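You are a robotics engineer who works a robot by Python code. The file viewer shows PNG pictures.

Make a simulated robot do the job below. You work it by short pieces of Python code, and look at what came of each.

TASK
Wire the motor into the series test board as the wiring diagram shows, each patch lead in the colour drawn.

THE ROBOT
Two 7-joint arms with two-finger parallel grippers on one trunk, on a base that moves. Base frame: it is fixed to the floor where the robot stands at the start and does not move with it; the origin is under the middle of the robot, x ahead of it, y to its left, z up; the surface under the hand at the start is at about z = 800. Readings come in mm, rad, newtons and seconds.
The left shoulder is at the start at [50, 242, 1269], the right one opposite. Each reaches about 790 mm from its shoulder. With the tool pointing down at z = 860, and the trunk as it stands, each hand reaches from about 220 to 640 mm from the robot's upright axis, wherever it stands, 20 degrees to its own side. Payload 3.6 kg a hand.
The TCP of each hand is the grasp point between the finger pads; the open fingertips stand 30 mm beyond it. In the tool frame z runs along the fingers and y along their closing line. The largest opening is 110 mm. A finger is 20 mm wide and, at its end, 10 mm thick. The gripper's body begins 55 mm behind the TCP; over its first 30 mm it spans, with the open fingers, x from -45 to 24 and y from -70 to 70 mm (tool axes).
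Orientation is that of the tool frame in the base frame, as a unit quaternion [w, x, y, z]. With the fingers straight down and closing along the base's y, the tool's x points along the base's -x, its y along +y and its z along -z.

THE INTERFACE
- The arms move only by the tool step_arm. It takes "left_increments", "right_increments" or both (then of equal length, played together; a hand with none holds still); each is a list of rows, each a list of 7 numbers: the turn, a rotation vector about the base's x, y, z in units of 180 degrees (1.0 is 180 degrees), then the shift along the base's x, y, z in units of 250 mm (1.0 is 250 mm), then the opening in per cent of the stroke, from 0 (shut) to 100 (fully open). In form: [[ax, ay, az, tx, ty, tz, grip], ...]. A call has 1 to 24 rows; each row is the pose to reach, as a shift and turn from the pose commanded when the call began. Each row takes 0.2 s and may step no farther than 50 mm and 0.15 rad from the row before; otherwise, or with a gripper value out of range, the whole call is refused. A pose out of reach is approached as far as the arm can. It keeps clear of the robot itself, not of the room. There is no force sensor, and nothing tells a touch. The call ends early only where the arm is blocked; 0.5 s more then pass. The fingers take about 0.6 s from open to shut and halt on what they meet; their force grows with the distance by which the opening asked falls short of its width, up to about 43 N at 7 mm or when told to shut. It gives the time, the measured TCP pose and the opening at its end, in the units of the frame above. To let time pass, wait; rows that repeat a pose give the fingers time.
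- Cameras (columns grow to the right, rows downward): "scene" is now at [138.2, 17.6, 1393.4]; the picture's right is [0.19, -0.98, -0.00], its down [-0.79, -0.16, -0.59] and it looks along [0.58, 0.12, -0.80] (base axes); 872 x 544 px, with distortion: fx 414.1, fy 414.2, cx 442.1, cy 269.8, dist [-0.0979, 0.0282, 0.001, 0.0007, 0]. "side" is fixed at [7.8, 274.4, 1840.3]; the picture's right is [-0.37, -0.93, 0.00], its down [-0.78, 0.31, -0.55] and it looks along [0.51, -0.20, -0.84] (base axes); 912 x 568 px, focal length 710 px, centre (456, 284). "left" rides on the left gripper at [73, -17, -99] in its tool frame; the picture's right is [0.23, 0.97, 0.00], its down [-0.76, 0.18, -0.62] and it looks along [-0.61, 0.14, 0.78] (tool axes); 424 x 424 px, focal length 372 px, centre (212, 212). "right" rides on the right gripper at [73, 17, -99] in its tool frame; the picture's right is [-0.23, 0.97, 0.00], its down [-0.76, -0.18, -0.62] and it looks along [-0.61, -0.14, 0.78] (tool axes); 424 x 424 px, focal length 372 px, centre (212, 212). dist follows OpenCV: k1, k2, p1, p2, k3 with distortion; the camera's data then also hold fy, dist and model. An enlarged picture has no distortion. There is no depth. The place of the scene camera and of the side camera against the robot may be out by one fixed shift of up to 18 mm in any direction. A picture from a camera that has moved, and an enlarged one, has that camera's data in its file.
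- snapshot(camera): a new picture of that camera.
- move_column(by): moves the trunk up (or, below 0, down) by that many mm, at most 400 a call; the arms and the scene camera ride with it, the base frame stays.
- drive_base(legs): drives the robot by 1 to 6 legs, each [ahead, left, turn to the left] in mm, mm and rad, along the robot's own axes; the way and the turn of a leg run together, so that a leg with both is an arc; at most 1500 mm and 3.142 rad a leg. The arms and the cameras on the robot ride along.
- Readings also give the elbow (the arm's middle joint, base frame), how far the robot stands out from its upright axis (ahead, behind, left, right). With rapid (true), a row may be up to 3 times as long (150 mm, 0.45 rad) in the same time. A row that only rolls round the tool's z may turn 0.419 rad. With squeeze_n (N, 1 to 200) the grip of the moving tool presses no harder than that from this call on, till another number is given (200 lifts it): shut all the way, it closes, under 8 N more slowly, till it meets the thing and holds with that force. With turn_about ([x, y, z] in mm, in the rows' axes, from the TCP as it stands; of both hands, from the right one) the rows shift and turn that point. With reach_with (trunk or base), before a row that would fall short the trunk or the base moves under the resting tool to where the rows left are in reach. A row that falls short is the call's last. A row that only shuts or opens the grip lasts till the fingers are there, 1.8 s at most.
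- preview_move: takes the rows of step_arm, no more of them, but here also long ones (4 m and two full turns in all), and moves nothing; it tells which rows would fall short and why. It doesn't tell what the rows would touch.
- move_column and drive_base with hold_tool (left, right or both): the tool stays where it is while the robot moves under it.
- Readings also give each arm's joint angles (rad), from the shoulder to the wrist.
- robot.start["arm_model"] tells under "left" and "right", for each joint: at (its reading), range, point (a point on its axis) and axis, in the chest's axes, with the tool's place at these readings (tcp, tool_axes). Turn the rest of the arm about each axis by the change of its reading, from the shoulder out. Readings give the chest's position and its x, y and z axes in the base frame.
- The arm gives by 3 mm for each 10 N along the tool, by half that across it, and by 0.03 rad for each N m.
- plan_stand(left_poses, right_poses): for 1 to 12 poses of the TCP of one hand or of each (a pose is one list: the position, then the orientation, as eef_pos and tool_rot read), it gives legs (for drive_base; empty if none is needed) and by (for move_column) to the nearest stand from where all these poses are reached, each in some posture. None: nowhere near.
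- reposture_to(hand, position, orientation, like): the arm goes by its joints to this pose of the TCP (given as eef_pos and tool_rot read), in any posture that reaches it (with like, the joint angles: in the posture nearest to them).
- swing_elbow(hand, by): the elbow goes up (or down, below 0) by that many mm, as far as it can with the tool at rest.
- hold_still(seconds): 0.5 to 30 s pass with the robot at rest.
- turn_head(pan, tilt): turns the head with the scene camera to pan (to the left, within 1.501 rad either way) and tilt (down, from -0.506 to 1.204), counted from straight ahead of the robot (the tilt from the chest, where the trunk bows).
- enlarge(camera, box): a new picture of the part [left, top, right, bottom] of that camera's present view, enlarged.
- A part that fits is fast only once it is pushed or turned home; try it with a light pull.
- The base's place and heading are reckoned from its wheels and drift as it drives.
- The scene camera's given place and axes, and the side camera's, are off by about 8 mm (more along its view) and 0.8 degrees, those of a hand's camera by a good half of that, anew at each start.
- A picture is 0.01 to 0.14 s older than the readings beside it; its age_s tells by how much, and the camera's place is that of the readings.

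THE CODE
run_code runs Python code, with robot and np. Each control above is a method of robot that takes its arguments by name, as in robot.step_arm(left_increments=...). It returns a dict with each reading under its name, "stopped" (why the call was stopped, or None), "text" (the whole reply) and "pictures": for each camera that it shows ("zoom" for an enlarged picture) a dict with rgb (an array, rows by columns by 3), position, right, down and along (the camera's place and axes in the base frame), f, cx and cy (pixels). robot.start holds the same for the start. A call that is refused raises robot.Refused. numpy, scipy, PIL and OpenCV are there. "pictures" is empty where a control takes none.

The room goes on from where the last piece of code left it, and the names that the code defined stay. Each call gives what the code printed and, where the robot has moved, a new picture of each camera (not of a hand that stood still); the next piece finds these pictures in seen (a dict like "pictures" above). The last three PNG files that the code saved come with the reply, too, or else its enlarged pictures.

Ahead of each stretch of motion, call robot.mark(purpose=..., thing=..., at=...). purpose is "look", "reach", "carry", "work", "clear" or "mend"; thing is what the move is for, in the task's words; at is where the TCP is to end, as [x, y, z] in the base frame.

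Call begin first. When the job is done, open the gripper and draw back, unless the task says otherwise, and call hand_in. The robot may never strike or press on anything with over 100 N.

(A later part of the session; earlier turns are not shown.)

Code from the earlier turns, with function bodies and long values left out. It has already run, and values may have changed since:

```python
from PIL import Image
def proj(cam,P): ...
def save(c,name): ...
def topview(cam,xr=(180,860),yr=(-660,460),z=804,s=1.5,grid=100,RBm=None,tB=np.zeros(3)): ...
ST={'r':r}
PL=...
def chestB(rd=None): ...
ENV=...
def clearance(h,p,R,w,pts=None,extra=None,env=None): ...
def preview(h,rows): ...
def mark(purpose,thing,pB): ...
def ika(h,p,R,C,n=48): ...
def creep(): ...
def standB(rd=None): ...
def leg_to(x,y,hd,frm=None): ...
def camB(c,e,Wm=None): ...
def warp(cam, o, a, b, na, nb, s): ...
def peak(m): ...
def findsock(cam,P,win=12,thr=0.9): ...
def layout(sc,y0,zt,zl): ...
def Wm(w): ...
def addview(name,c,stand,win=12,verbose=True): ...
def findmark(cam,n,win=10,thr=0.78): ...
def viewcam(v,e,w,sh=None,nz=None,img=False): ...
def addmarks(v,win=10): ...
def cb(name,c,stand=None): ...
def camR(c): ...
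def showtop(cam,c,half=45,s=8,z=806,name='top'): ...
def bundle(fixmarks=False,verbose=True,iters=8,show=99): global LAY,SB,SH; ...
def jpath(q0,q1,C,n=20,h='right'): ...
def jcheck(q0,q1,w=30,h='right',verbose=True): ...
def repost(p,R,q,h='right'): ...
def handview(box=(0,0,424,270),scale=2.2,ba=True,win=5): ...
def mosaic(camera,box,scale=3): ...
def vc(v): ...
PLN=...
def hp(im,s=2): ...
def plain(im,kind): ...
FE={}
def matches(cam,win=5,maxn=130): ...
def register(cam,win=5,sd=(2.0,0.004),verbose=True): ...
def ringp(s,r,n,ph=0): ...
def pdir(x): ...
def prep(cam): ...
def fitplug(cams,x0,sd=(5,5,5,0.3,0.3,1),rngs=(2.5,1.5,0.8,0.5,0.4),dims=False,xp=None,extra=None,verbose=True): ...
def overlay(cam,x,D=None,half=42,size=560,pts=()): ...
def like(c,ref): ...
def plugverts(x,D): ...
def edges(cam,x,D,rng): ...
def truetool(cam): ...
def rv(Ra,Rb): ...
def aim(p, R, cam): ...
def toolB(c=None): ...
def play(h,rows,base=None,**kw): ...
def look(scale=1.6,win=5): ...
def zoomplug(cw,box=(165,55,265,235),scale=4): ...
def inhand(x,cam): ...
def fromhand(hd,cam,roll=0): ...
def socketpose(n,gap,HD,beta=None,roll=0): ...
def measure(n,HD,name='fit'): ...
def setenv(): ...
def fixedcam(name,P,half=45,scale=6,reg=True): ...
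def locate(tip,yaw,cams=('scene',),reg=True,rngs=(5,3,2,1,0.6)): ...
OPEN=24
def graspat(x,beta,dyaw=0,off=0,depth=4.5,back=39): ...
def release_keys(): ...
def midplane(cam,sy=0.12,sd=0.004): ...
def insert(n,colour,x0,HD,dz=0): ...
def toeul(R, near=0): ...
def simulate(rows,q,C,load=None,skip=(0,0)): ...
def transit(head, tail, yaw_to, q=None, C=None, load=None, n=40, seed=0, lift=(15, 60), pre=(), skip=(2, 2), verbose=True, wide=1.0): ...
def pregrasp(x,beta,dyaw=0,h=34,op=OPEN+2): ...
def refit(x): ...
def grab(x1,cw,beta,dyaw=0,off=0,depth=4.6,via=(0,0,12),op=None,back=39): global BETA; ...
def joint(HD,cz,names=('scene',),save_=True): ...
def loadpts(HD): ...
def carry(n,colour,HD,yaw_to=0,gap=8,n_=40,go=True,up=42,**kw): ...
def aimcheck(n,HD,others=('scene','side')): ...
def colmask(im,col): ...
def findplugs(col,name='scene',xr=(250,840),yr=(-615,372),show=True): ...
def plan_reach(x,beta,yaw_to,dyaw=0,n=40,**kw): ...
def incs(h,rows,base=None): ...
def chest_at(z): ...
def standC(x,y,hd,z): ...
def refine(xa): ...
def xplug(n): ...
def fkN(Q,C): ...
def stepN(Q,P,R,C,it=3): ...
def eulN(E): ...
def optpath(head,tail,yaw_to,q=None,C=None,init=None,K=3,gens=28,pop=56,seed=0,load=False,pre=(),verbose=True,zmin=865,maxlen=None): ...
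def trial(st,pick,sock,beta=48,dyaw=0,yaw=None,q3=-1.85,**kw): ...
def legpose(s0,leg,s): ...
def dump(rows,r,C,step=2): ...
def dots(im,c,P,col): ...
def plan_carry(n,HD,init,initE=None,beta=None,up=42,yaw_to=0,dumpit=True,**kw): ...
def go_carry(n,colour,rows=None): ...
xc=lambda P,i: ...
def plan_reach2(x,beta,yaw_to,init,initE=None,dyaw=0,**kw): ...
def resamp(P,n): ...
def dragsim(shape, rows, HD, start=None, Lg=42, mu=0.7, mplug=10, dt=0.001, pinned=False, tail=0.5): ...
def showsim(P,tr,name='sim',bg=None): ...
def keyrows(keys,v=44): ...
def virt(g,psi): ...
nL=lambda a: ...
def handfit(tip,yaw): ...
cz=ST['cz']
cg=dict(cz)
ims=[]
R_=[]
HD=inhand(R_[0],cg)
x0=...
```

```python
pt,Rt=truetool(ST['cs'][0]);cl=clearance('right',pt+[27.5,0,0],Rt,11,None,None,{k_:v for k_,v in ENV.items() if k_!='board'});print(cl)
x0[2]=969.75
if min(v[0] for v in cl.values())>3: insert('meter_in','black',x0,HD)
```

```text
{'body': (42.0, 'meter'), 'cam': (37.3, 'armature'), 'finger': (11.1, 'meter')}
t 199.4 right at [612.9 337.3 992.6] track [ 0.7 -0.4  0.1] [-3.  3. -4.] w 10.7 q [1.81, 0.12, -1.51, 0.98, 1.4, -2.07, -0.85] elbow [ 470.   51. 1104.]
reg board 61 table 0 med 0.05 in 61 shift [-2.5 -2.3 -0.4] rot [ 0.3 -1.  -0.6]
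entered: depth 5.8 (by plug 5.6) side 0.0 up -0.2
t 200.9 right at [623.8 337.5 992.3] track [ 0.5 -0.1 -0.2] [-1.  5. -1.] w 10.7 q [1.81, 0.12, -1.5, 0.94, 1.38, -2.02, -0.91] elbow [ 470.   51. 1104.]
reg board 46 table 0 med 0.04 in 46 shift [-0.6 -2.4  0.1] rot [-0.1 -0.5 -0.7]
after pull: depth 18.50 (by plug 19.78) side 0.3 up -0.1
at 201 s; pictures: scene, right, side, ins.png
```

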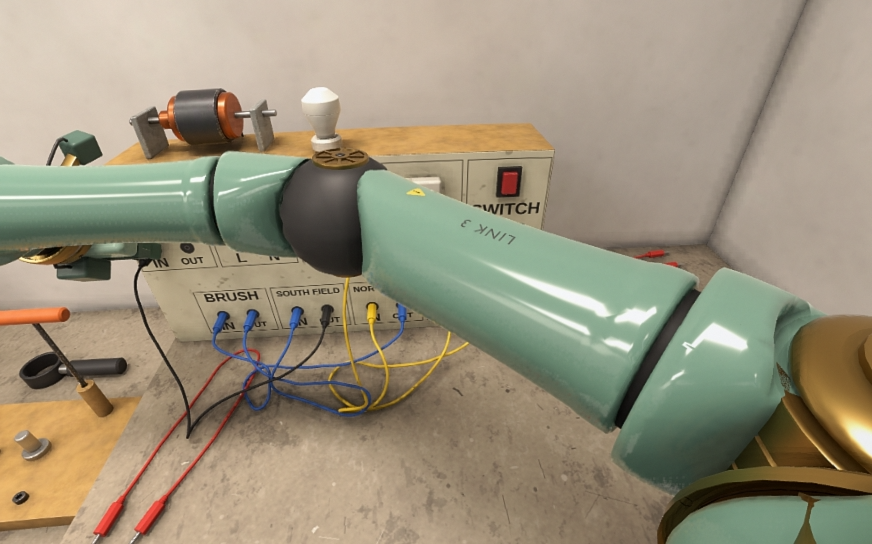

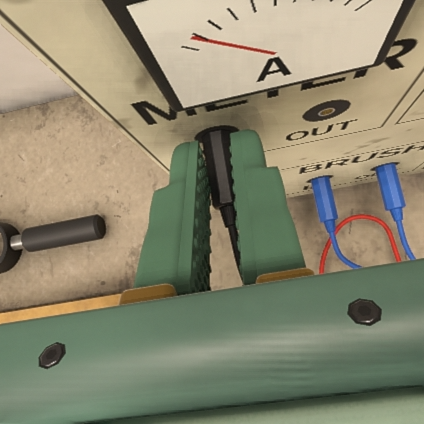

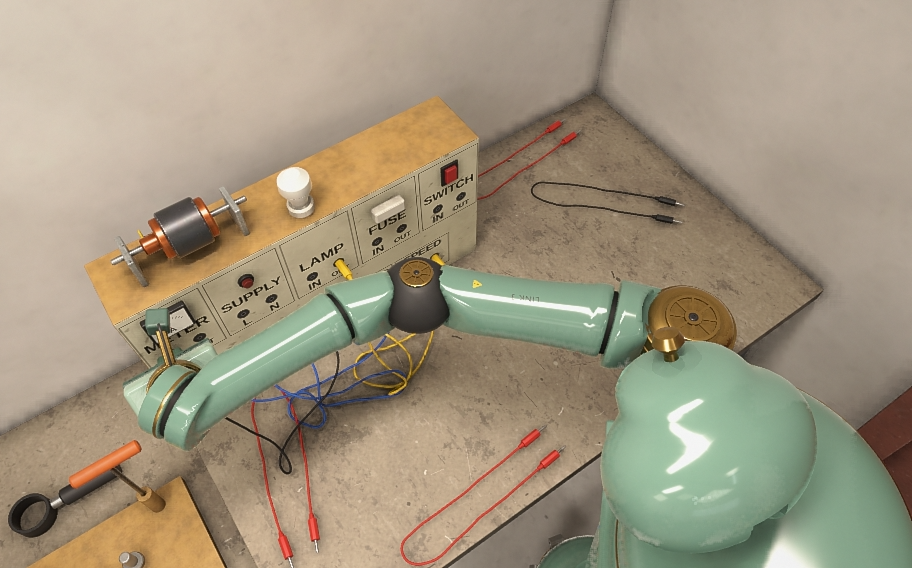

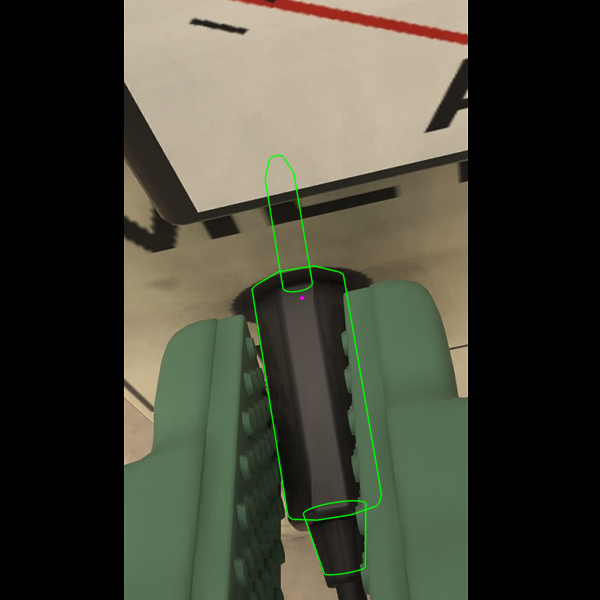

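```python
ENV['hang_meter_in']=((565,300,850),(615,345,975))
xA2=locate(np.array(PL['KA2'][:2]),PL['KA2'][2],cams=('side',));im1=np.array(Image.open('loc.png'))
xA1=locate(np.array(PL['KA1'][:2]),PL['KA1'][2],cams=('side',));save(np.hstack([im1,np.array(Image.open('loc.png'))]),'loc')
sdm=register(cb('side',mosaic('side',[440,90,760,290],4)),6,sd=(1.5,0.003));save(topview(sdm,(430,850),(-630,-170),z=803,s=2.5,grid=50,RBm=np.eye(3)),'top')
for xx in (xA2,xA1):
  for beta in (42,48):
    pg,Rg=graspat(xx,beta);Q,E,Mg=ika('right',pg,Rg,chestB(),48);k=(Mg>0.15)&(Q[:,2]<0)
    print(pg.round(),beta,[(q_.round(1).tolist(),round(m_,2)) for q_,m_ in zip(Q[k][::3],Mg[k][::3])])
```

```text
reg board 0 table 86 med 0.02 in 86 shift [-0.1 -0.  -0. ] rot [-0.  -0.1  0. ]
plug tip [ 489.67 -522.38  806.  ] yaw/pitch/roll [-132.6    0.1    6.6] n 22/55 med 0.198 sd [0.19 0.22 0.2 ]
reg board 0 table 91 med 0.02 in 91 shift [0.1 0.  0. ] rot [-0.   0.1 -0. ]
plug tip [ 514.47 -551.33  806.  ] yaw/pitch/roll [-132.     0.1   -3.5] n 28/67 med 0.206 sd [0.18 0.21 0.2 ]
reg board 32 table 112 med 0.02 in 144 shift [-0.1 -0.2  0.1] rot [ 0.1 -0.1  0.1]
[ 525. -484.  830.] 42 [([2.1, 2.2, -2.1, 1.7, 2.2, -2.7, 0.6], np.float64(0.17)), ([-0.2, 2.1, -1.1, 1.7, 2.4, -1.0, -0.3], np.float64(0.42)), ([0.3, 2.0, -1.3, 1.7, 2.2, -1.3, -0.0], np.float64(0.54)), ([1.0, 2.0, -1.6, 1.7, 2.1, -1.7, 0.2], np.float64(0.58)), ([1.6, 2.0, -1.9, 1.7, 2.1, -2.2, 0.4], np.float64(0.52)), ([-1.0, 2.4, -1.1, 1.7, -0.0, 0.7, 1.6], np.float64(0.16)), ([-0.6, 2.3, -1.0, 1.7, -0.7, 0.8, 2.1], np.float64(0.3)), ([-0.2, 2.1, -1.1, 1.7, -1.2, 1.0, 2.3], np.float64(0.44)), ([0.3, 2.0, -1.3, 1.7, -1.7, 1.3, 2.4], np.float64(0.54)), ([1.0, 2.0, -1.6, 1.7, -2.1, 1.7, 2.3], np.float64(0.58)), ([1.6, 2.0, -1.9, 1.7, -2.6,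 2.2, 2.0], np.float64(0.28))]
[ 526. -483.  829.] 48 [([-0.6, 2.2, -1.0, 1.6, 2.7, -0.9, -0.4], np.float64(0.18)), ([-0.2, 2.1, -1.0, 1.6, 2.4, -1.2, -0.1], np.float64(0.49)), ([0.4, 1.9, -1.3, 1.6, 2.2, -1.6, 0.1], np.float64(0.62)), ([1.2, 1.9, -1.7, 1.6, 2.1, -2.0, 0.3], np.float64(0.63)), ([1.9, 2.0, -2.1, 1.6, 2.1, -2.4, 0.5], np.float64(0.42)), ([-0.8, 2.3, -1.0, 1.6, -0.6, 0.8, 2.0], np.float64(0.25)), ([-0.5, 2.2, -1.0, 1.6, -1.1, 1.0, 2.3], np.float64(0.4)), ([-0.0, 2.0, -1.1, 1.6, -1.6, 1.3, 2.4], np.float64(0.55)), ([0.7, 1.9, -1.4, 1.6, -2.0, 1.7, 2.3], np.float64(0.64)), ([1.4, 2.0, -1.9, 1.6, -2.5, 2.1, 2.1], np.float64(0.38))]
[ 549. -513.  830.] 42 [([2.2, 2.1, -2.1, 1.5, 2.0, -2.6, 0.4], np.float64(0.22)), ([-0.2, 2.0, -1.1, 1.5, 2.5, -1.1, -0.3], np.float64(0.39)), ([0.4, 2.0, -1.4, 1.5, 2.2, -1.4, -0.1], np.float64(0.61)), ([1.1, 1.9, -1.7, 1.5, 2.1, -1.8, 0.1], np.float64(0.62)), ([1.8, 2.0, -2.0, 1.5, 2.0, -2.2, 0.2], np.float64(0.55)), ([-1.0, 2.3, -1.1, 1.5, -0.2, 0.8, 1.6], np.float64(0.2)), ([-0.6, 2.2, -1.0, 1.5, -0.8, 0.9, 2.0], np.float64(0.4)), ([-0.2, 2.0, -1.1, 1.5, -1.3, 1.1, 2.2], np.float64(0.52)), ([0.4, 2.0, -1.4, 1.5, -1.7, 1.4, 2.2], np.float64(0.61)), ([1.1, 1.9, -1.7, 1.5, -2.2, 1.8, 2.1], np.float64(0.62)), ([1.8, 2.0, -2.0, 1.5, -2.7, 2.2, 1.8], np.float64(0.21))]
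[ 551. -511.  829.] 48 [([-0.6, 2.1, -0.9, 1.4, 2.7, -1.1, -0.5], np.float64(0.18)), ([-0.1, 2.0, -1.0, 1.4, 2.4, -1.3, -0.2], np.float64(0.48)), ([0.5, 1.9, -1.4, 1.4, 2.2, -1.6, 0.0], np.float64(0.67)), ([1.3, 1.9, -1.8, 1.4, 2.1, -2.0, 0.2], np.float64(0.67)), ([2.0, 2.0, -2.1, 1.4, 2.0, -2.4, 0.4], np.float64(0.43)), ([-0.8, 2.2, -1.0, 1.4, -0.7, 0.9, 2.0], np.float64(0.33)), ([-0.4, 2.1, -1.0, 1.4, -1.2, 1.1, 2.2], np.float64(0.49)), ([0.1, 1.9, -1.1, 1.4, -1.6, 1.4, 2.2], np.float64(0.62)), ([0.8, 1.9, -1.5, 1.4, -2.1, 1.8, 2.1], np.float64(0.69)), ([1.6, 1.9, -2.0, 1.4, -2.6, 2.1, 1.9], np.float64(0.29))]
at 201 s; pictures: loc.png, top.png
```

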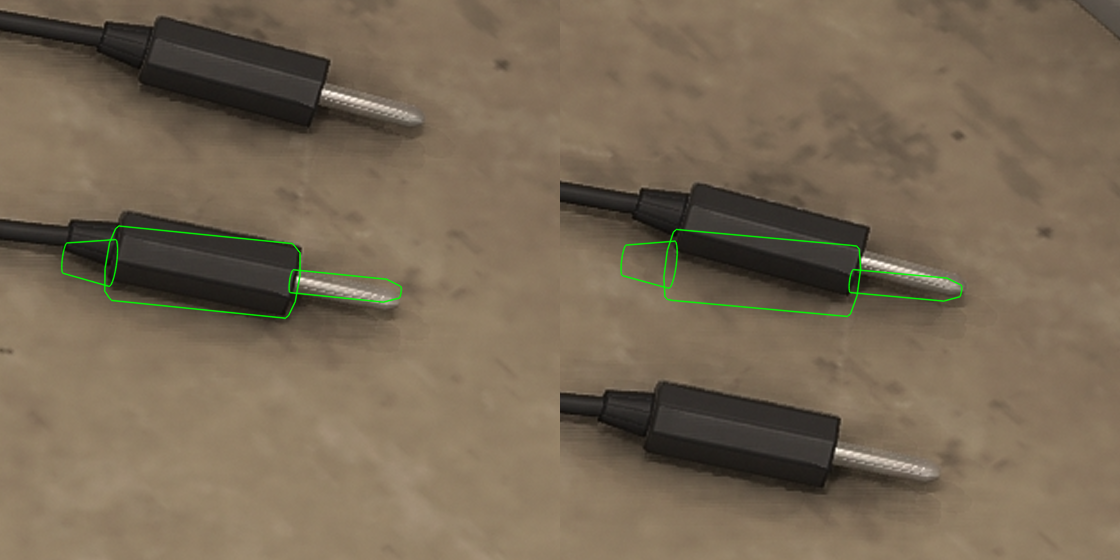

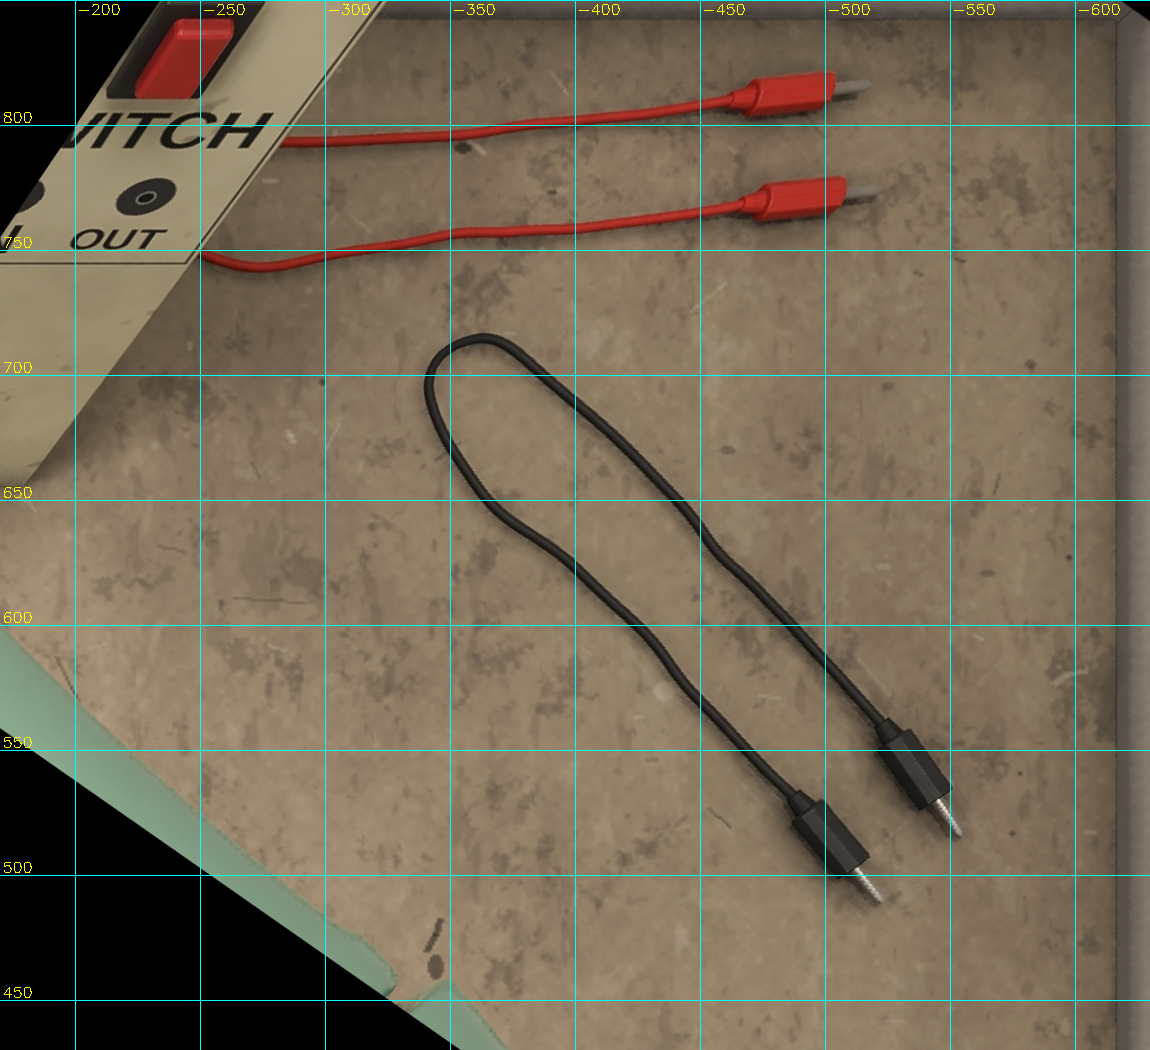

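```python
xA2=locate(np.array([489,-522.5]),-127.5,cams=('side',),rngs=(2,1.2,0.8,0.5));im1=np.array(Image.open('loc.png'))
xA1=locate(np.array([515,-553]),-122,cams=('side',),rngs=(2,1.2,0.8,0.5));save(np.hstack([im1,np.array(Image.open('loc.png'))]),'loc')
Lt=PLN['table'];print(Lt,FE['table'][0][1].shape,np.array([f[0] for f in FE['table']]).max(0))
sd6=register(cb('side',mosaic('side',[470,100,720,240],6)),6,sd=(1.5,0.003));s=Lt['s'];n=int(Lt['half']*s)+10;added=0;old=np.array([f[0] for f in FE['table']])
for X_ in np.arange(650,825,14.):
    for Y_ in np.arange(-595,-200,14.):
        P=np.array([X_,Y_,800.]);uv=proj(sd6,P)
        if Y_>-215-(X_-656)*0.72 or np.linalg.norm(old-P,axis=1).min()<8 or not(60<uv[0]<sd6['rgb'].shape[1]-60 and 60<uv[1]<sd6['rgb'].shape[0]-60): continue
        w_=warp(sd6,P,Lt['a'],Lt['b'],2*n+1,2*n+1,s);g=hp(w_,s)[10:-10,10:-10];wi=w_[4:-4,4:-4].astype(float)
        if wi.ndim==3 and ((wi[...,0]-wi[...,1]).max()>50 or wi.mean(2).min()<55): continue
        if wi.ndim==2 and wi.min()<55: continue
        if g.std()>0.6*np.median([f[1].std() for f in FE['table'][:200]]): FE['table'].append((P,g));added+=1
print(added,w_.shape)
rows,pg,r=plan_reach2(xA2,45,np.degrees(xA2[3]),[(490,150,960),(490,-100,920),(520,-350,920)],[(-35,35,0),(-75,28,0),(-110,35,0)],zmin=885,gens=36,q6=-0.55)
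```

```text
reg board 0 table 86 med 0.02 in 86 shift [-0.1 -0.1 -0. ] rot [ 0.  -0.1  0.1]
plug tip [ 489.12 -521.5   806.  ] yaw/pitch/roll [-129.4    0.    -0.3] n 34/58 med 0.110 sd [0.19 0.24 0.2 ]
reg board 0 table 92 med 0.02 in 92 shift [ 0.1  0.  -0. ] rot [-0.   0.1 -0. ]
plug tip [ 516.12 -552.67  806.  ] yaw/pitch/roll [-120.9   -0.    -1.6] n 24/35 med 0.087 sd [0.25 0.25 0.2 ]
{'o': array([ 540., -120.,  800.]), 'a': array([ 0., -1.,  0.]), 'b': array([-1.,  0.,  0.]), 's': 2.5, 'na': 2501, 'nb': 1501, 'half': 14, 'step': 12, 'rgb': array([[[191, 175, 142],
        [188, 173, 140],
        [187, 172, 139],
        ...,
        [ 72,  65,  56],
        [ 77,  70,  61],
        [ 80,  74,  65]],

       [[191, 175, 142],
        [188, 172, 140],
        [187, 171, 139],
        ...,
        [ 71,  65,  55],
        [ 76,  70,  61],
        [ 79,  73,  65]],

       [[191, 175, 142],
        [189, 173, 141],
        [187, 171, 139],
        ...,
        [ 72,  65,  56],
        [ 77,  70,  61],
        [ 79,  73,  65]],

       ...,

       [[  0,   0,   0],
        [  0,   0,   0],
        [  0,   0,   0],
        ...,
        [133, 121, 109],
        [134, 123, 111],
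        [135, 124, 112]],

       [[  0,   0,   0],
        [  0,   0,   0],
        [  0,   0,   0],
        ...,
        [134, 123, 110],
        [134, 123, 110],
        [135, 124, 112]],

       [[  0,   0,   0],
        [  0,   0,   0],
        [  0,   0,   0],
        ...,
        [135, 124, 111],
        [135, 124, 111],
        [135, 125, 111]]], shape=(1501, 2501, 3), dtype=uint8)} (71, 71) [821.2 349.2 800. ]
reg board 0 table 96 med 0.02 in 96 shift [-0.1 -0.1  0.1] rot [ 0.1 -0.   0.1]
92 (91, 91, 3)
cost 29 rows 25 [[513, 87, 992, -40, 22, -3], [511, -74, 937, -70, 18, -3], [533, -322, 899, -110, 26, -2]]
   q [ 1.83  2.1  -1.91  1.73  2.24 -2.61  0.61] mg 0.18 j4 dq 0.33 err 0.1 elbow [ 352. -463. 1087.] {'body': (22.4, 'hang_lamp_out', 12), 'finger': (14.3, 'hang_meter_in', 4), 'fore': (29.8, 'switch', 17)}
0 [624. 338. 993.] [-0. 48.  0.] el [ 466.   50. 1105.] wr [ 483.  338. 1119.] [ 1.8  0.1 -1.5  0.9  1.4 -2.  -0.9]
3 [ 585.  329. 1022.] [-2. 47. -0.] el [ 469.   46. 1118.] wr [ 447.  333. 1151.] [ 1.8  0.1 -1.5  1.1  1.6 -2.3 -0.7]
6 [ 534.  214. 1010.] [-19.  33.  -2.] el [ 514.  -27. 1162.] wr [ 438.  252. 1169.] [ 2.   0.4 -1.7  1.5  2.4 -2.6  0.1]
9 [513.  86. 992.] [-40.  22.  -3.] el [ 547. -138. 1167.] wr [ 464.  139. 1167.] [ 2.1  0.8 -1.7  2.   2.6 -2.5  0.5]
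12 [511. -41. 946.] [-64.  18.  -3.] el [ 539. -268. 1125.] wr [ 494.   18. 1126.] [ 2.   1.2 -1.7  2.2  2.6 -2.4  0.7]
15 [ 519. -174.  916.] [-87.  20.  -3.] el [ 463. -392. 1095.] wr [ 525. -109. 1095.] [ 2.   1.7 -1.7  2.3  2.5 -2.5  0.8]
18 [ 533. -309.  899.] [-109.   26.   -2.] el [ 377. -452. 1087.] wr [ 564. -233. 1070.] [ 1.9  2.  -1.7  2.2  2.4 -2.6  0.7]
21 [ 532. -438.  897.] [-126.   41.   -0.] el [ 356. -461. 1115.] wr [ 607. -337. 1041.] [ 1.7  2.1 -1.7  1.9  2.4 -2.6  0.7]
24 [ 527. -476.  864.] [-129.   45.   -0.] el [ 352. -463. 1087.] wr [ 612. -372.  998.] [ 1.8  2.1 -1.9  1.7  2.2 -2.6  0.6]
at grasp [ 2.02  2.13 -2.09  1.69  2.12 -2.59  0.58] 0.1 {'body': (36.9, 'table'), 'cam': (136.6, 'rightwall'), 'finger': (1.5, 'table'), 'upper': (92.7, 'rightwall'), 'fore': (99.7, 'rightwall')}
every row is in reach
at 201 s; pictures: scene, side, loc.png
```

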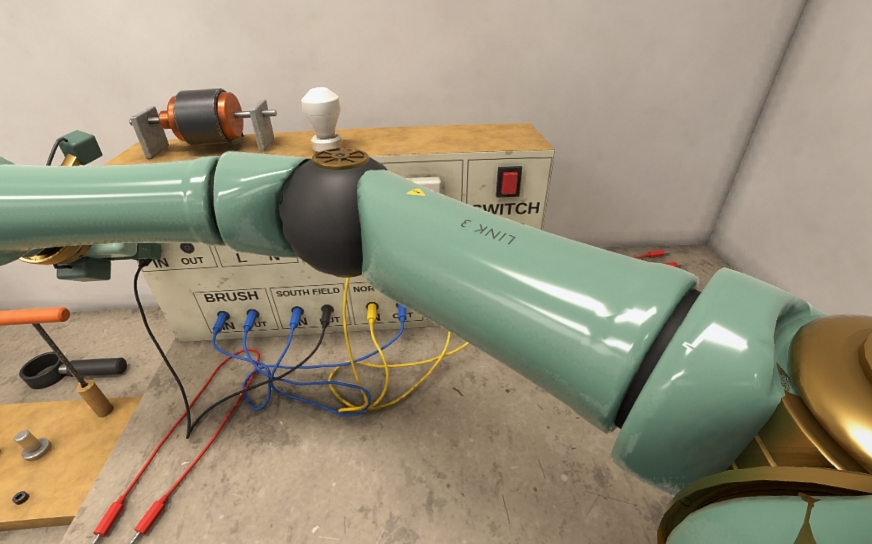

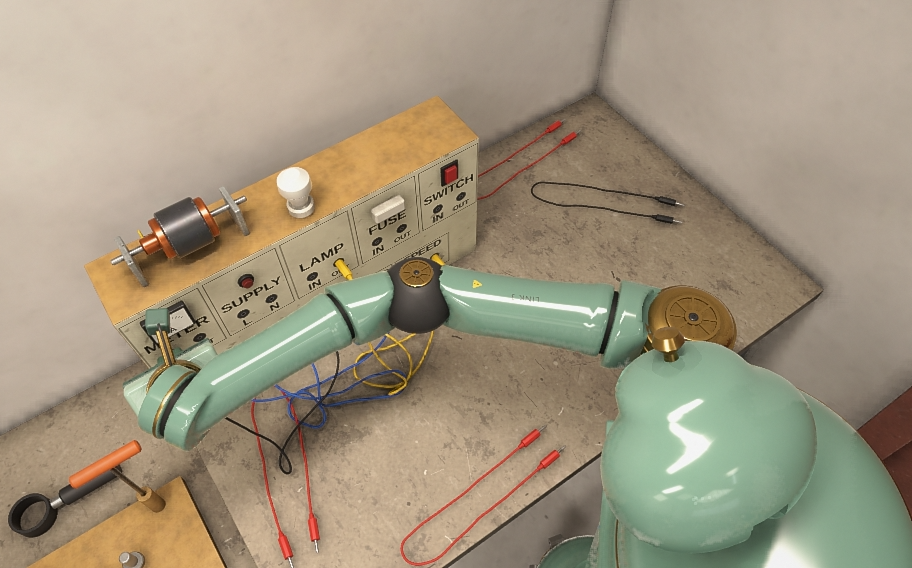

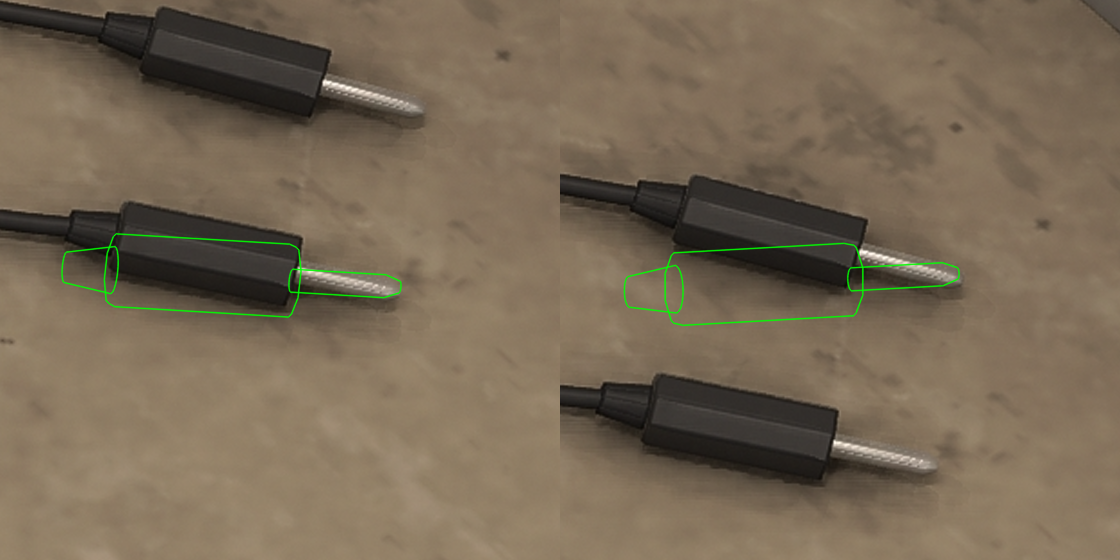

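```python
xA2=locate(np.array([489,-522.]),-139,cams=('side',),rngs=(3,2,1.2,0.8,0.5));im1=np.array(Image.open('loc.png'))
xA1=locate(np.array([516,-553]),-144,cams=('side',),rngs=(3,2,1.2,0.8,0.5));save(np.hstack([im1,np.array(Image.open('loc.png'))]),'loc')
rows,pg,r=plan_reach2(xA2,45,np.degrees(xA2[3]),[(510,87,992),(505,-74,937),(530,-322,905)],[(-40,22,-3),(-72,18,-3),(-115,26,-2)],zmin=890,gens=30,q6=-0.55)
```

```text
reg board 0 table 91 med 0.02 in 91 shift [-0.1 -0.  -0.1] rot [-0.  -0.1  0. ]
plug tip [ 487.94 -520.7   805.99] yaw/pitch/roll [-140.2    0.2   -0.3] n 113/122 med 0.033 sd [0.12 0.17 0.2 ]
reg board 0 table 100 med 0.02 in 100 shift [ 0.1  0.  -0.1] rot [-0.1  0.1 -0. ]
plug tip [ 514.08 -552.2   805.99] yaw/pitch/roll [-145.1    0.3    0.4] n 121/131 med 0.041 sd [0.12 0.18 0.2 ]
cost 30 rows 26 [[500, 86, 989, -44, 24, -2], [512, -93, 930, -76, 18, -1], [530, -309, 903, -116, 26, -1]]
   q [ 1.78  2.04 -1.89  1.57  2.35 -2.58  0.67] mg 0.17 j4 dq 0.35 err 0.1 elbow [ 370. -455. 1095.] {'finger': (14.3, 'hang_meter_in', 4), 'fore': (30.5, 'switch', 17)}
0 [624. 338. 993.] [-0. 48.  0.] el [ 466.   50. 1105.] wr [ 483.  338. 1119.] [ 1.8  0.1 -1.5  0.9  1.4 -2.  -0.9]
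3 [ 585.  330. 1022.] [-2. 47. -0.] el [ 468.   47. 1118.] wr [ 445.  334. 1151.] [ 1.8  0.1 -1.5  1.1  1.5 -2.3 -0.7]
6 [ 526.  220. 1009.] [-20.  35.  -1.] el [ 508.  -16. 1166.] wr [ 425.  261. 1165.] [ 2.   0.4 -1.7  1.5  2.4 -2.6  0.1]
9 [501. 100. 991.] [-41.  24.  -2.] el [ 542. -116. 1173.] wr [ 445.  156. 1164.] [ 2.1  0.7 -1.7  1.9  2.6 -2.5  0.5]
12 [507. -26. 950.] [-64.  19.  -2.] el [ 543. -252. 1128.] wr [ 484.   31. 1129.] [ 2.   1.2 -1.7  2.2  2.6 -2.4  0.8]
15 [ 517. -154.  920.] [-88.  19.  -1.] el [ 475. -379. 1099.] wr [ 519.  -93. 1099.] [ 1.9  1.6 -1.7  2.3  2.5 -2.4  0.8]
18 [ 528. -280.  905.] [-111.   25.   -1.] el [ 394. -444. 1095.] wr [ 559. -206. 1078.] [ 1.8  2.  -1.7  2.2  2.5 -2.5  0.9]
21 [ 536. -408.  900.] [-131.   37.   -0.] el [ 364. -458. 1118.] wr [ 611. -322. 1053.] [ 1.6  2.1 -1.6  1.9  2.5 -2.6  0.8]
24 [ 535. -482.  872.] [-140.   45.   -0.] el [ 371. -455. 1102.] wr [ 638. -396. 1007.] [ 1.7  2.  -1.8  1.6  2.4 -2.6  0.7]
at grasp [ 1.99  2.06 -2.08  1.53  2.23 -2.56  0.64] 0.1 {'body': (36.9, 'table'), 'cam': (130.9, 'rightwall'), 'finger': (1.5, 'table'), 'upper': (99.0, 'rightwall'), 'fore': (106.0, 'rightwall')}
every row is in reach
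at 201 s; pictures: scene, side, loc.png
```

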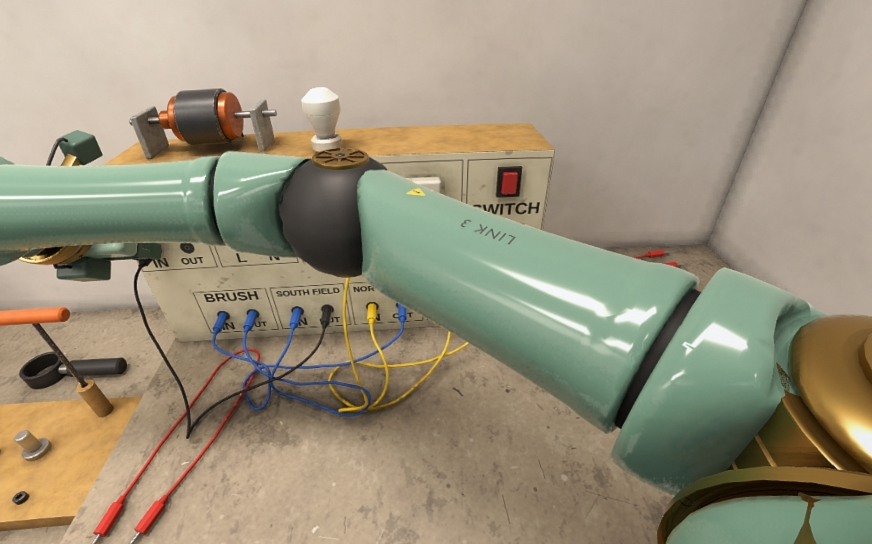

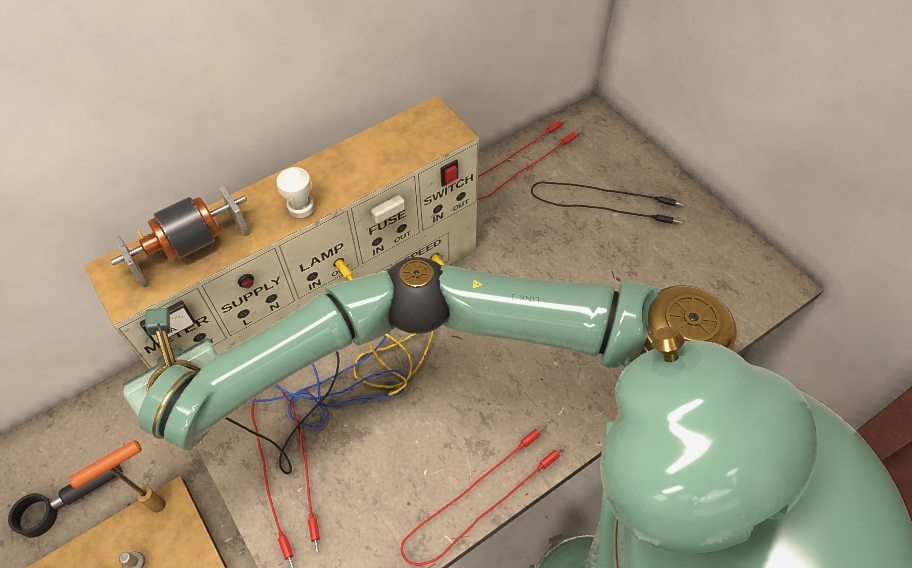

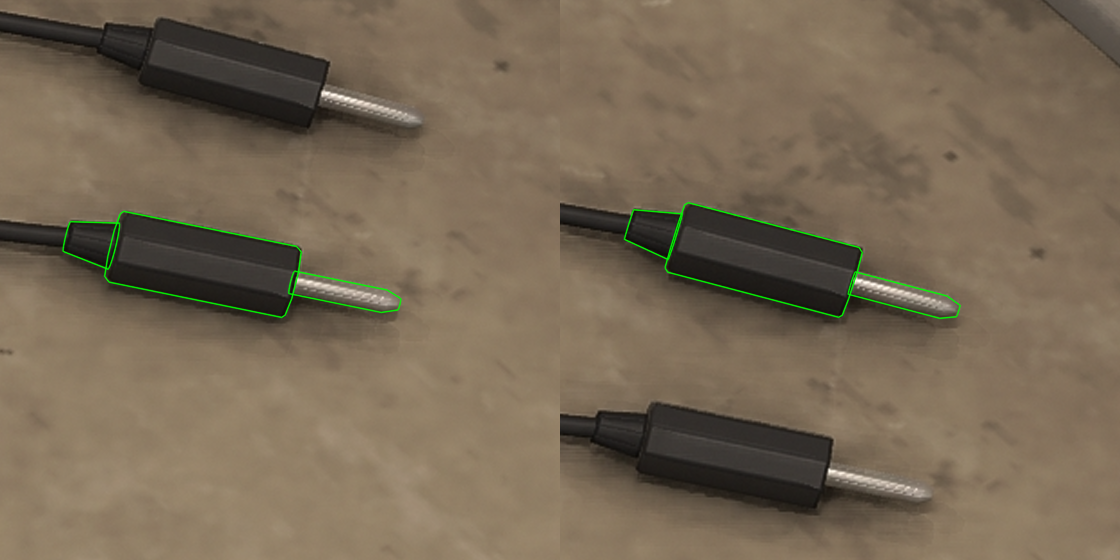

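```python
pv=preview('right',rows+[(pg,rows[-1][1],OPEN)]);print(pv)
if pv.startswith('every'):
    mark('reach','second black patch lead',pg)
    if play('right',rows):
        x1,qq,cw=refit(xA2)
```

```text
every row is in reach
t 207.0 right at [ 533.1 -485.6  864.5] track [-0.3 -2.8  0.7] [ 8.  5. -1.] w 27.9 q [1.42, 2.0, -1.73, 1.56, 2.29, -2.26, 0.45] elbow [ 385. -445. 1136.]
reg board 0 table 59 med 0.03 in 57 shift [ 0.5  0.4 -0.3] rot [-0.4 -1.1 -0.6]
plug tip [ 488.14 -521.01  805.97] yaw/pitch/roll [-140.     0.1   -1.1] n 143/164 med 0.031 sd [0.07 0.07 0.14]
true-cmd [ 0.8 -2.1  0.8]
at 207 s; pictures: scene, right, side, pre.png
```

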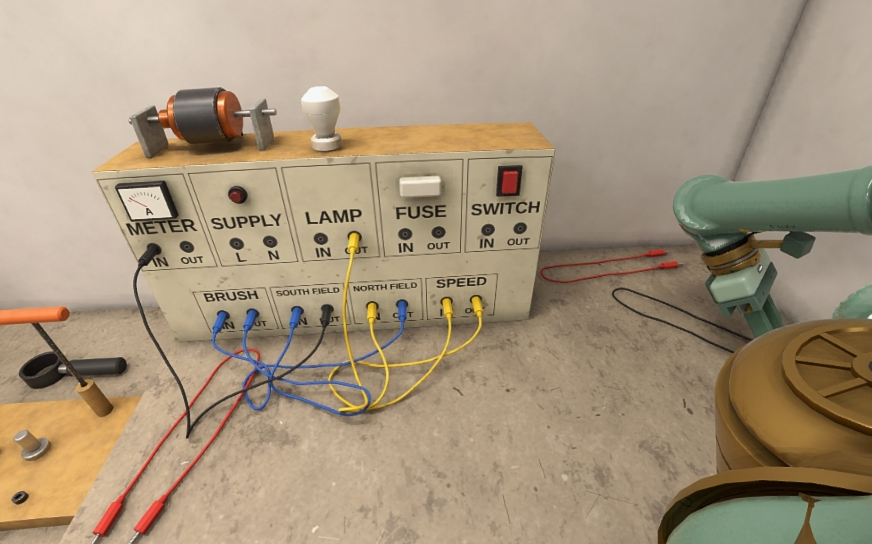

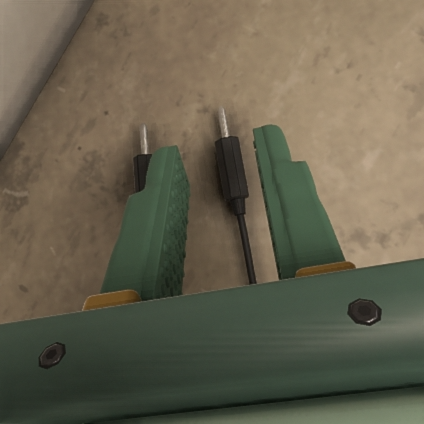

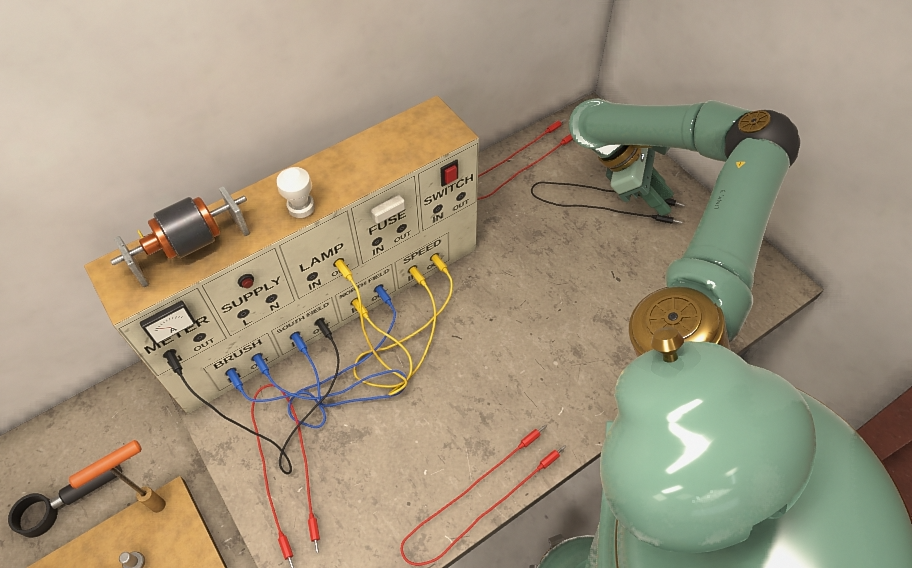

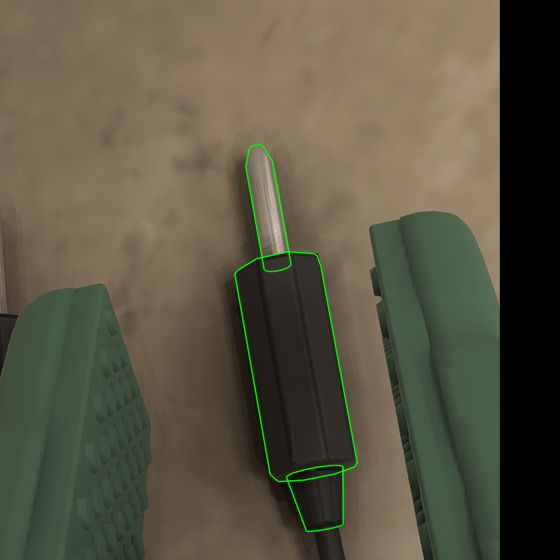

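```python
HD=grab(x1,cw,45,depth=4.6)
if HD is not None:
    HD=joint(HD,ST['cz'],names=('side',))
    rows,r=plan_carry('sup_N',HD,[(515,-310,915),(490,-90,935),(500,90,985)],[(-116,26,-1),(-76,20,-1),(-40,26,-2)],zmin=890,gens=32,q6=-0.55,ezend=1130,xcost=lambda P,i:0.05*np.clip(P[:,1]-190,0,None))
    shapeA=[(515,-498),(531,-485),(575,-446),(620,-400),(650,-364),(695,-341),(714,-363),(690,-400),(640,-447),(590,-492),(560,-521),(514,-552)]
    P,tr,L=dragsim(shapeA,rows,HD);print(L);showsim(P,tr)
```

```text
t 208.8 right at [ 527.3 -485.8  828.6] track [-0.7 -1.1 -0.3] [4. 2. 2.] w 10.8 q [1.49, 1.97, -1.88, 1.56, 2.18, -2.13, 0.41] elbow [ 389. -446. 1120.]
reg board 0 table 28 med 0.04 in 26 shift [-0.2 -0.1  0.3] rot [-1.   1.1 -2.1]
off [-1.4  1.1 -0.4] lowest 800.9
plug tip [ 486.74 -519.5   806.02] yaw/pitch/roll [-140.6   -0.    -0. ] n 65/87 med 0.100 sd [0.09 0.09 0.1 ]
plug tip [ 487.01 -519.43  806.35] yaw/pitch/roll [-140.2   -1.     0.3] n 51/75 med 0.079 sd [0.12 0.13 0.72]
plug tip [ 486.91 -519.56  806.17] yaw/pitch/roll [-140.3   -0.2    0.1] n 59/77 med 0.081 sd [0.09 0.1  0.25]
flat True (array([20.873,  0.296, 53.708]), array([0.703, 0.005, 0.711]))
reg board 0 table 74 med 0.02 in 74 shift [-0.   0.1 -0.1] rot [-0.1 -0.1 -0. ]
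plug tip [ 486.92 -519.41  806.5 ] yaw/pitch/roll [-140.4    0.    -1.7] n 93/141 med 0.079 sd [0.06 0.08 0.29]
(array([21.04 ,  0.397, 53.403]), array([0.706, 0.007, 0.709]))
cost 32 rows 27 [[536, -341, 940, -97, 15, 0], [534, -151, 894, -63, 1, 0], [509, 67, 969, -25, 20, 2]]
   q [ 1.93  0.64 -1.65  1.81  1.76 -2.29 -0.44] mg 0.18 j4 dq 0.18 err 0.1 elbow [ 545.  -94. 1132.] {'body': (16.2, 'hang_lamp_out', 16)}
0 [ 528. -485.  838.] [-140.   45.    0.] el [ 389. -447. 1124.] wr [ 630. -397.  972.] [ 1.5  2.  -1.8  1.6  2.2 -2.2  0.4]
3 [ 530. -465.  906.] [-133.   40.    0.] el [ 354. -459. 1151.] wr [ 612. -375. 1052.] [ 1.4  2.1 -1.6  1.8  2.3 -2.3  0.5]
6 [ 534. -404.  932.] [-114.   26.    0.] el [ 318. -473. 1135.] wr [ 566. -328. 1104.] [ 1.6  2.2 -1.5  2.1  2.3 -2.3  0.3]
9 [ 536. -327.  938.] [-94.  13.   0.] el [ 320. -474. 1103.] wr [ 537. -283. 1123.] [ 1.8  2.2 -1.5  2.2  2.3 -2.3  0.1]
12 [ 535. -206.  903.] [-73.   3.   0.] el [ 386. -448. 1076.] wr [ 531. -198. 1093.] [ 2.   2.  -1.7  2.3  2.2 -2.  -0. ]
15 [527. -74. 910.] [-50.   4.   1.] el [ 497. -354. 1104.] wr [ 515.  -65. 1100.] [ 2.   1.5 -1.8  2.3  2.2 -2.  -0. ]
18 [510.  42. 960.] [-29.  17.   2.] el [ 548. -213. 1154.] wr [ 459.   62. 1142.] [ 2.1  1.  -1.8  2.2  2.3 -2.1  0.1]
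21 [520. 132. 988.] [-11.  32.   1.] el [ 541. -114. 1176.] wr [ 419.  147. 1148.] [ 2.1  0.7 -1.8  2.   2.2 -2.3 -0. ]
24 [ 572.  184. 1001.] [ 0. 45. -0.] el [ 541.  -87. 1148.] wr [ 437.  183. 1135.] [ 2.   0.6 -1.7  1.9  1.9 -2.3 -0.3]
every row is in reach
550.8244857691993
free tip [ 523. -272.  802.] yaw -90.0
at 209 s; pictures: scene, right, side, fit.png, joint.png, sim.png
```

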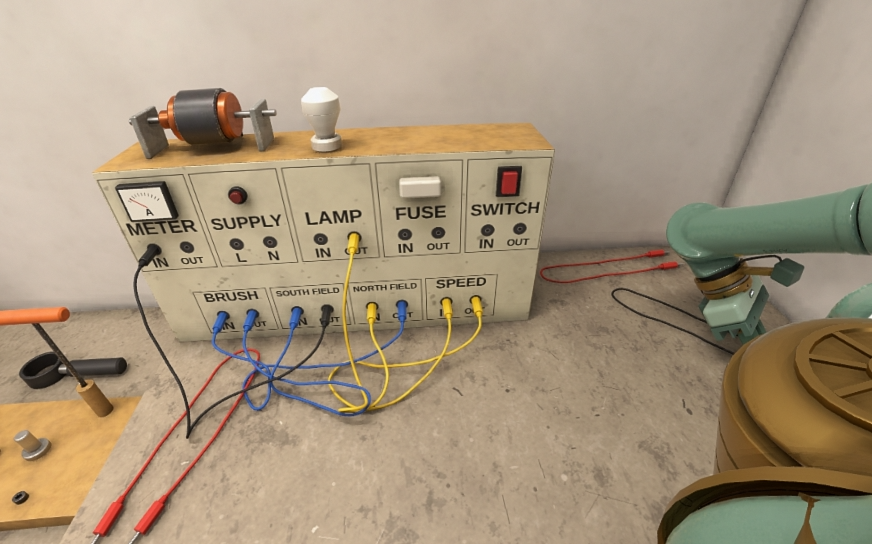

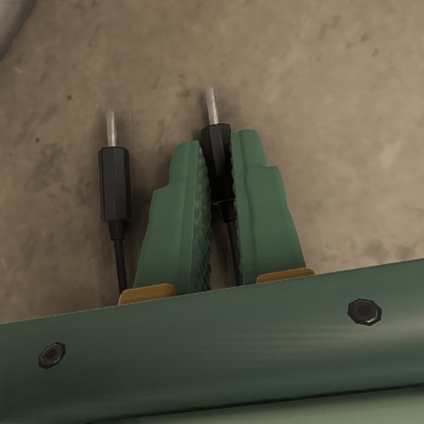

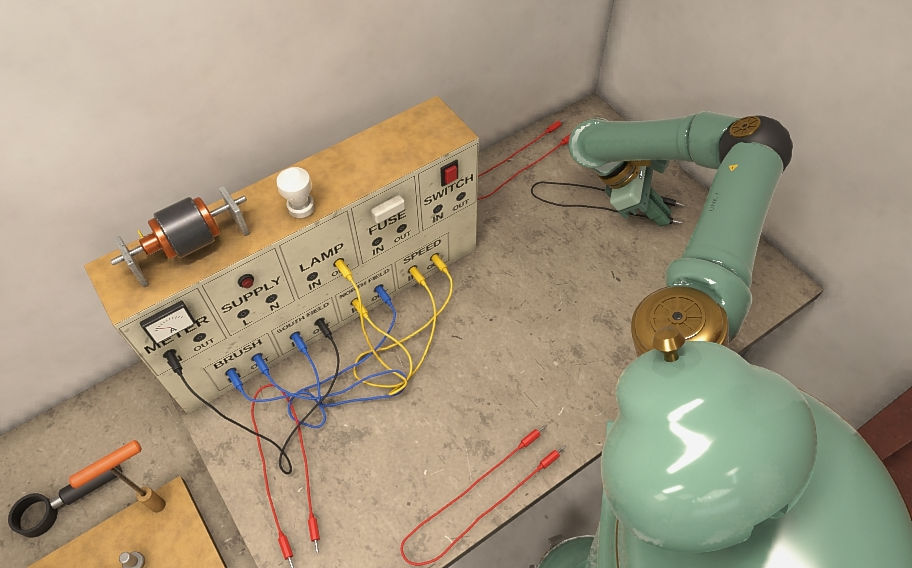

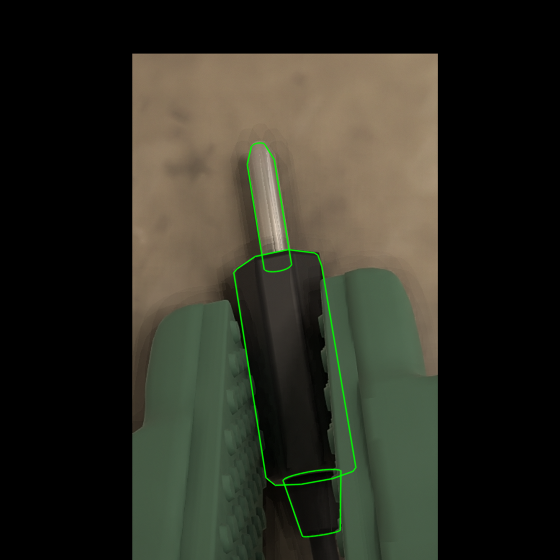

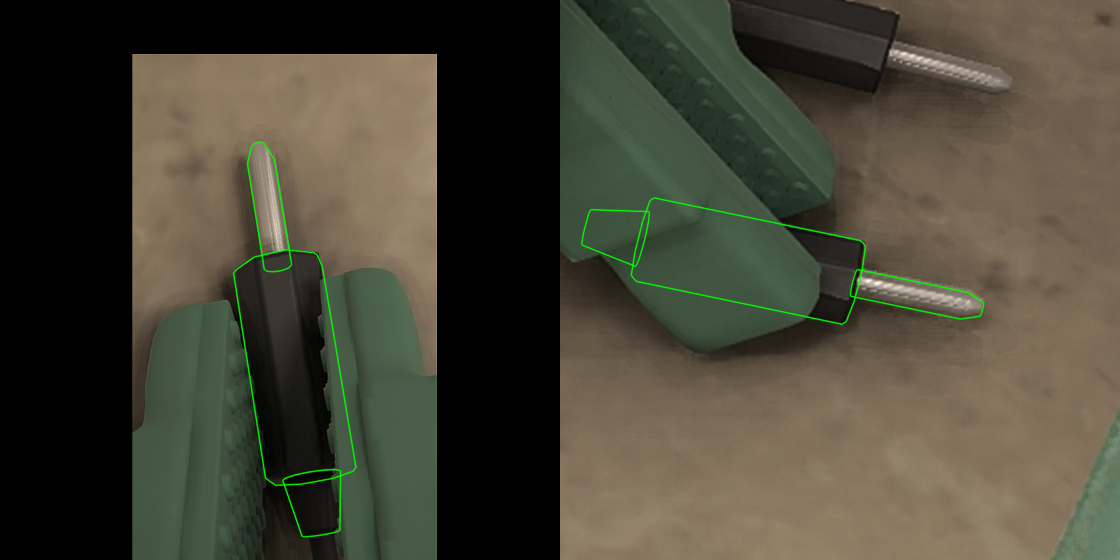

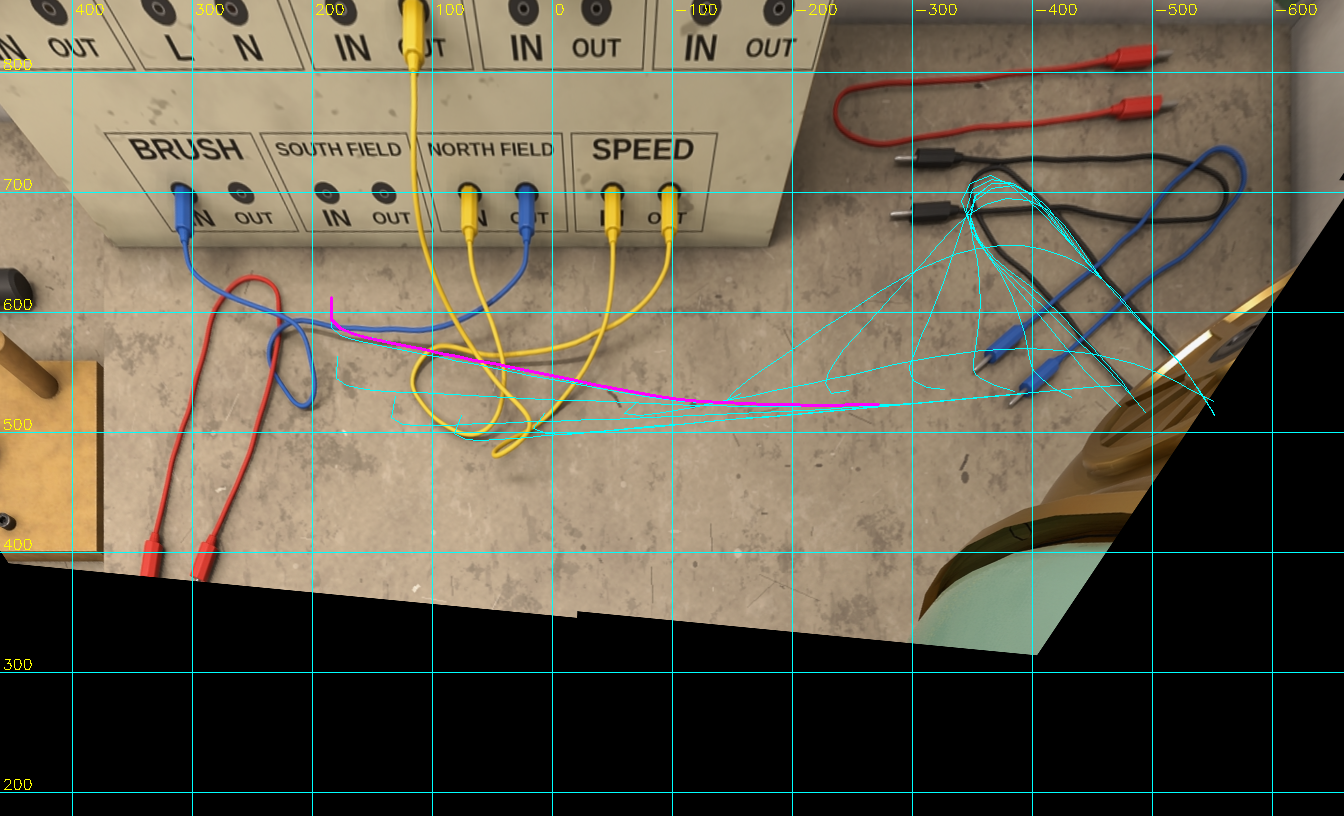

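```python
if go_carry('sup_N','black'):
    x0,xa=aimcheck('sup_N',HD)
```

```text
t 216.5 right at [597.8 182.8 994.3] track [ 0.9 -1.3  1.9] [-4.  3. -5.] w 10.8 q [1.94, 0.65, -1.65, 1.81, 1.78, -2.3, -0.43] elbow [ 546.  -94. 1131.]
reg board 83 table 4 med 0.04 in 86 shift [-0.9 -1.5 -1.7] rot [2.5 0.4 0.1]
plug tip [648.83 181.41 970.25] yaw/pitch/roll [-0.3  0.3  2.3] n 94/103 med 0.058 sd [0.14 0.08 0.43]
expected [648.8  181.36 970.01] [-0.4 -0.2] to socket [ 7.7  -0.33 -0.39] true-cmd [-0.6 -2.3  0.6]
reg board 66 table 11 med 0.03 in 77 shift [-0.1 -0.3  0.3] rot [0.3 0.3 0.2]
at 217 s; pictures: scene, right, side, aim.png
```

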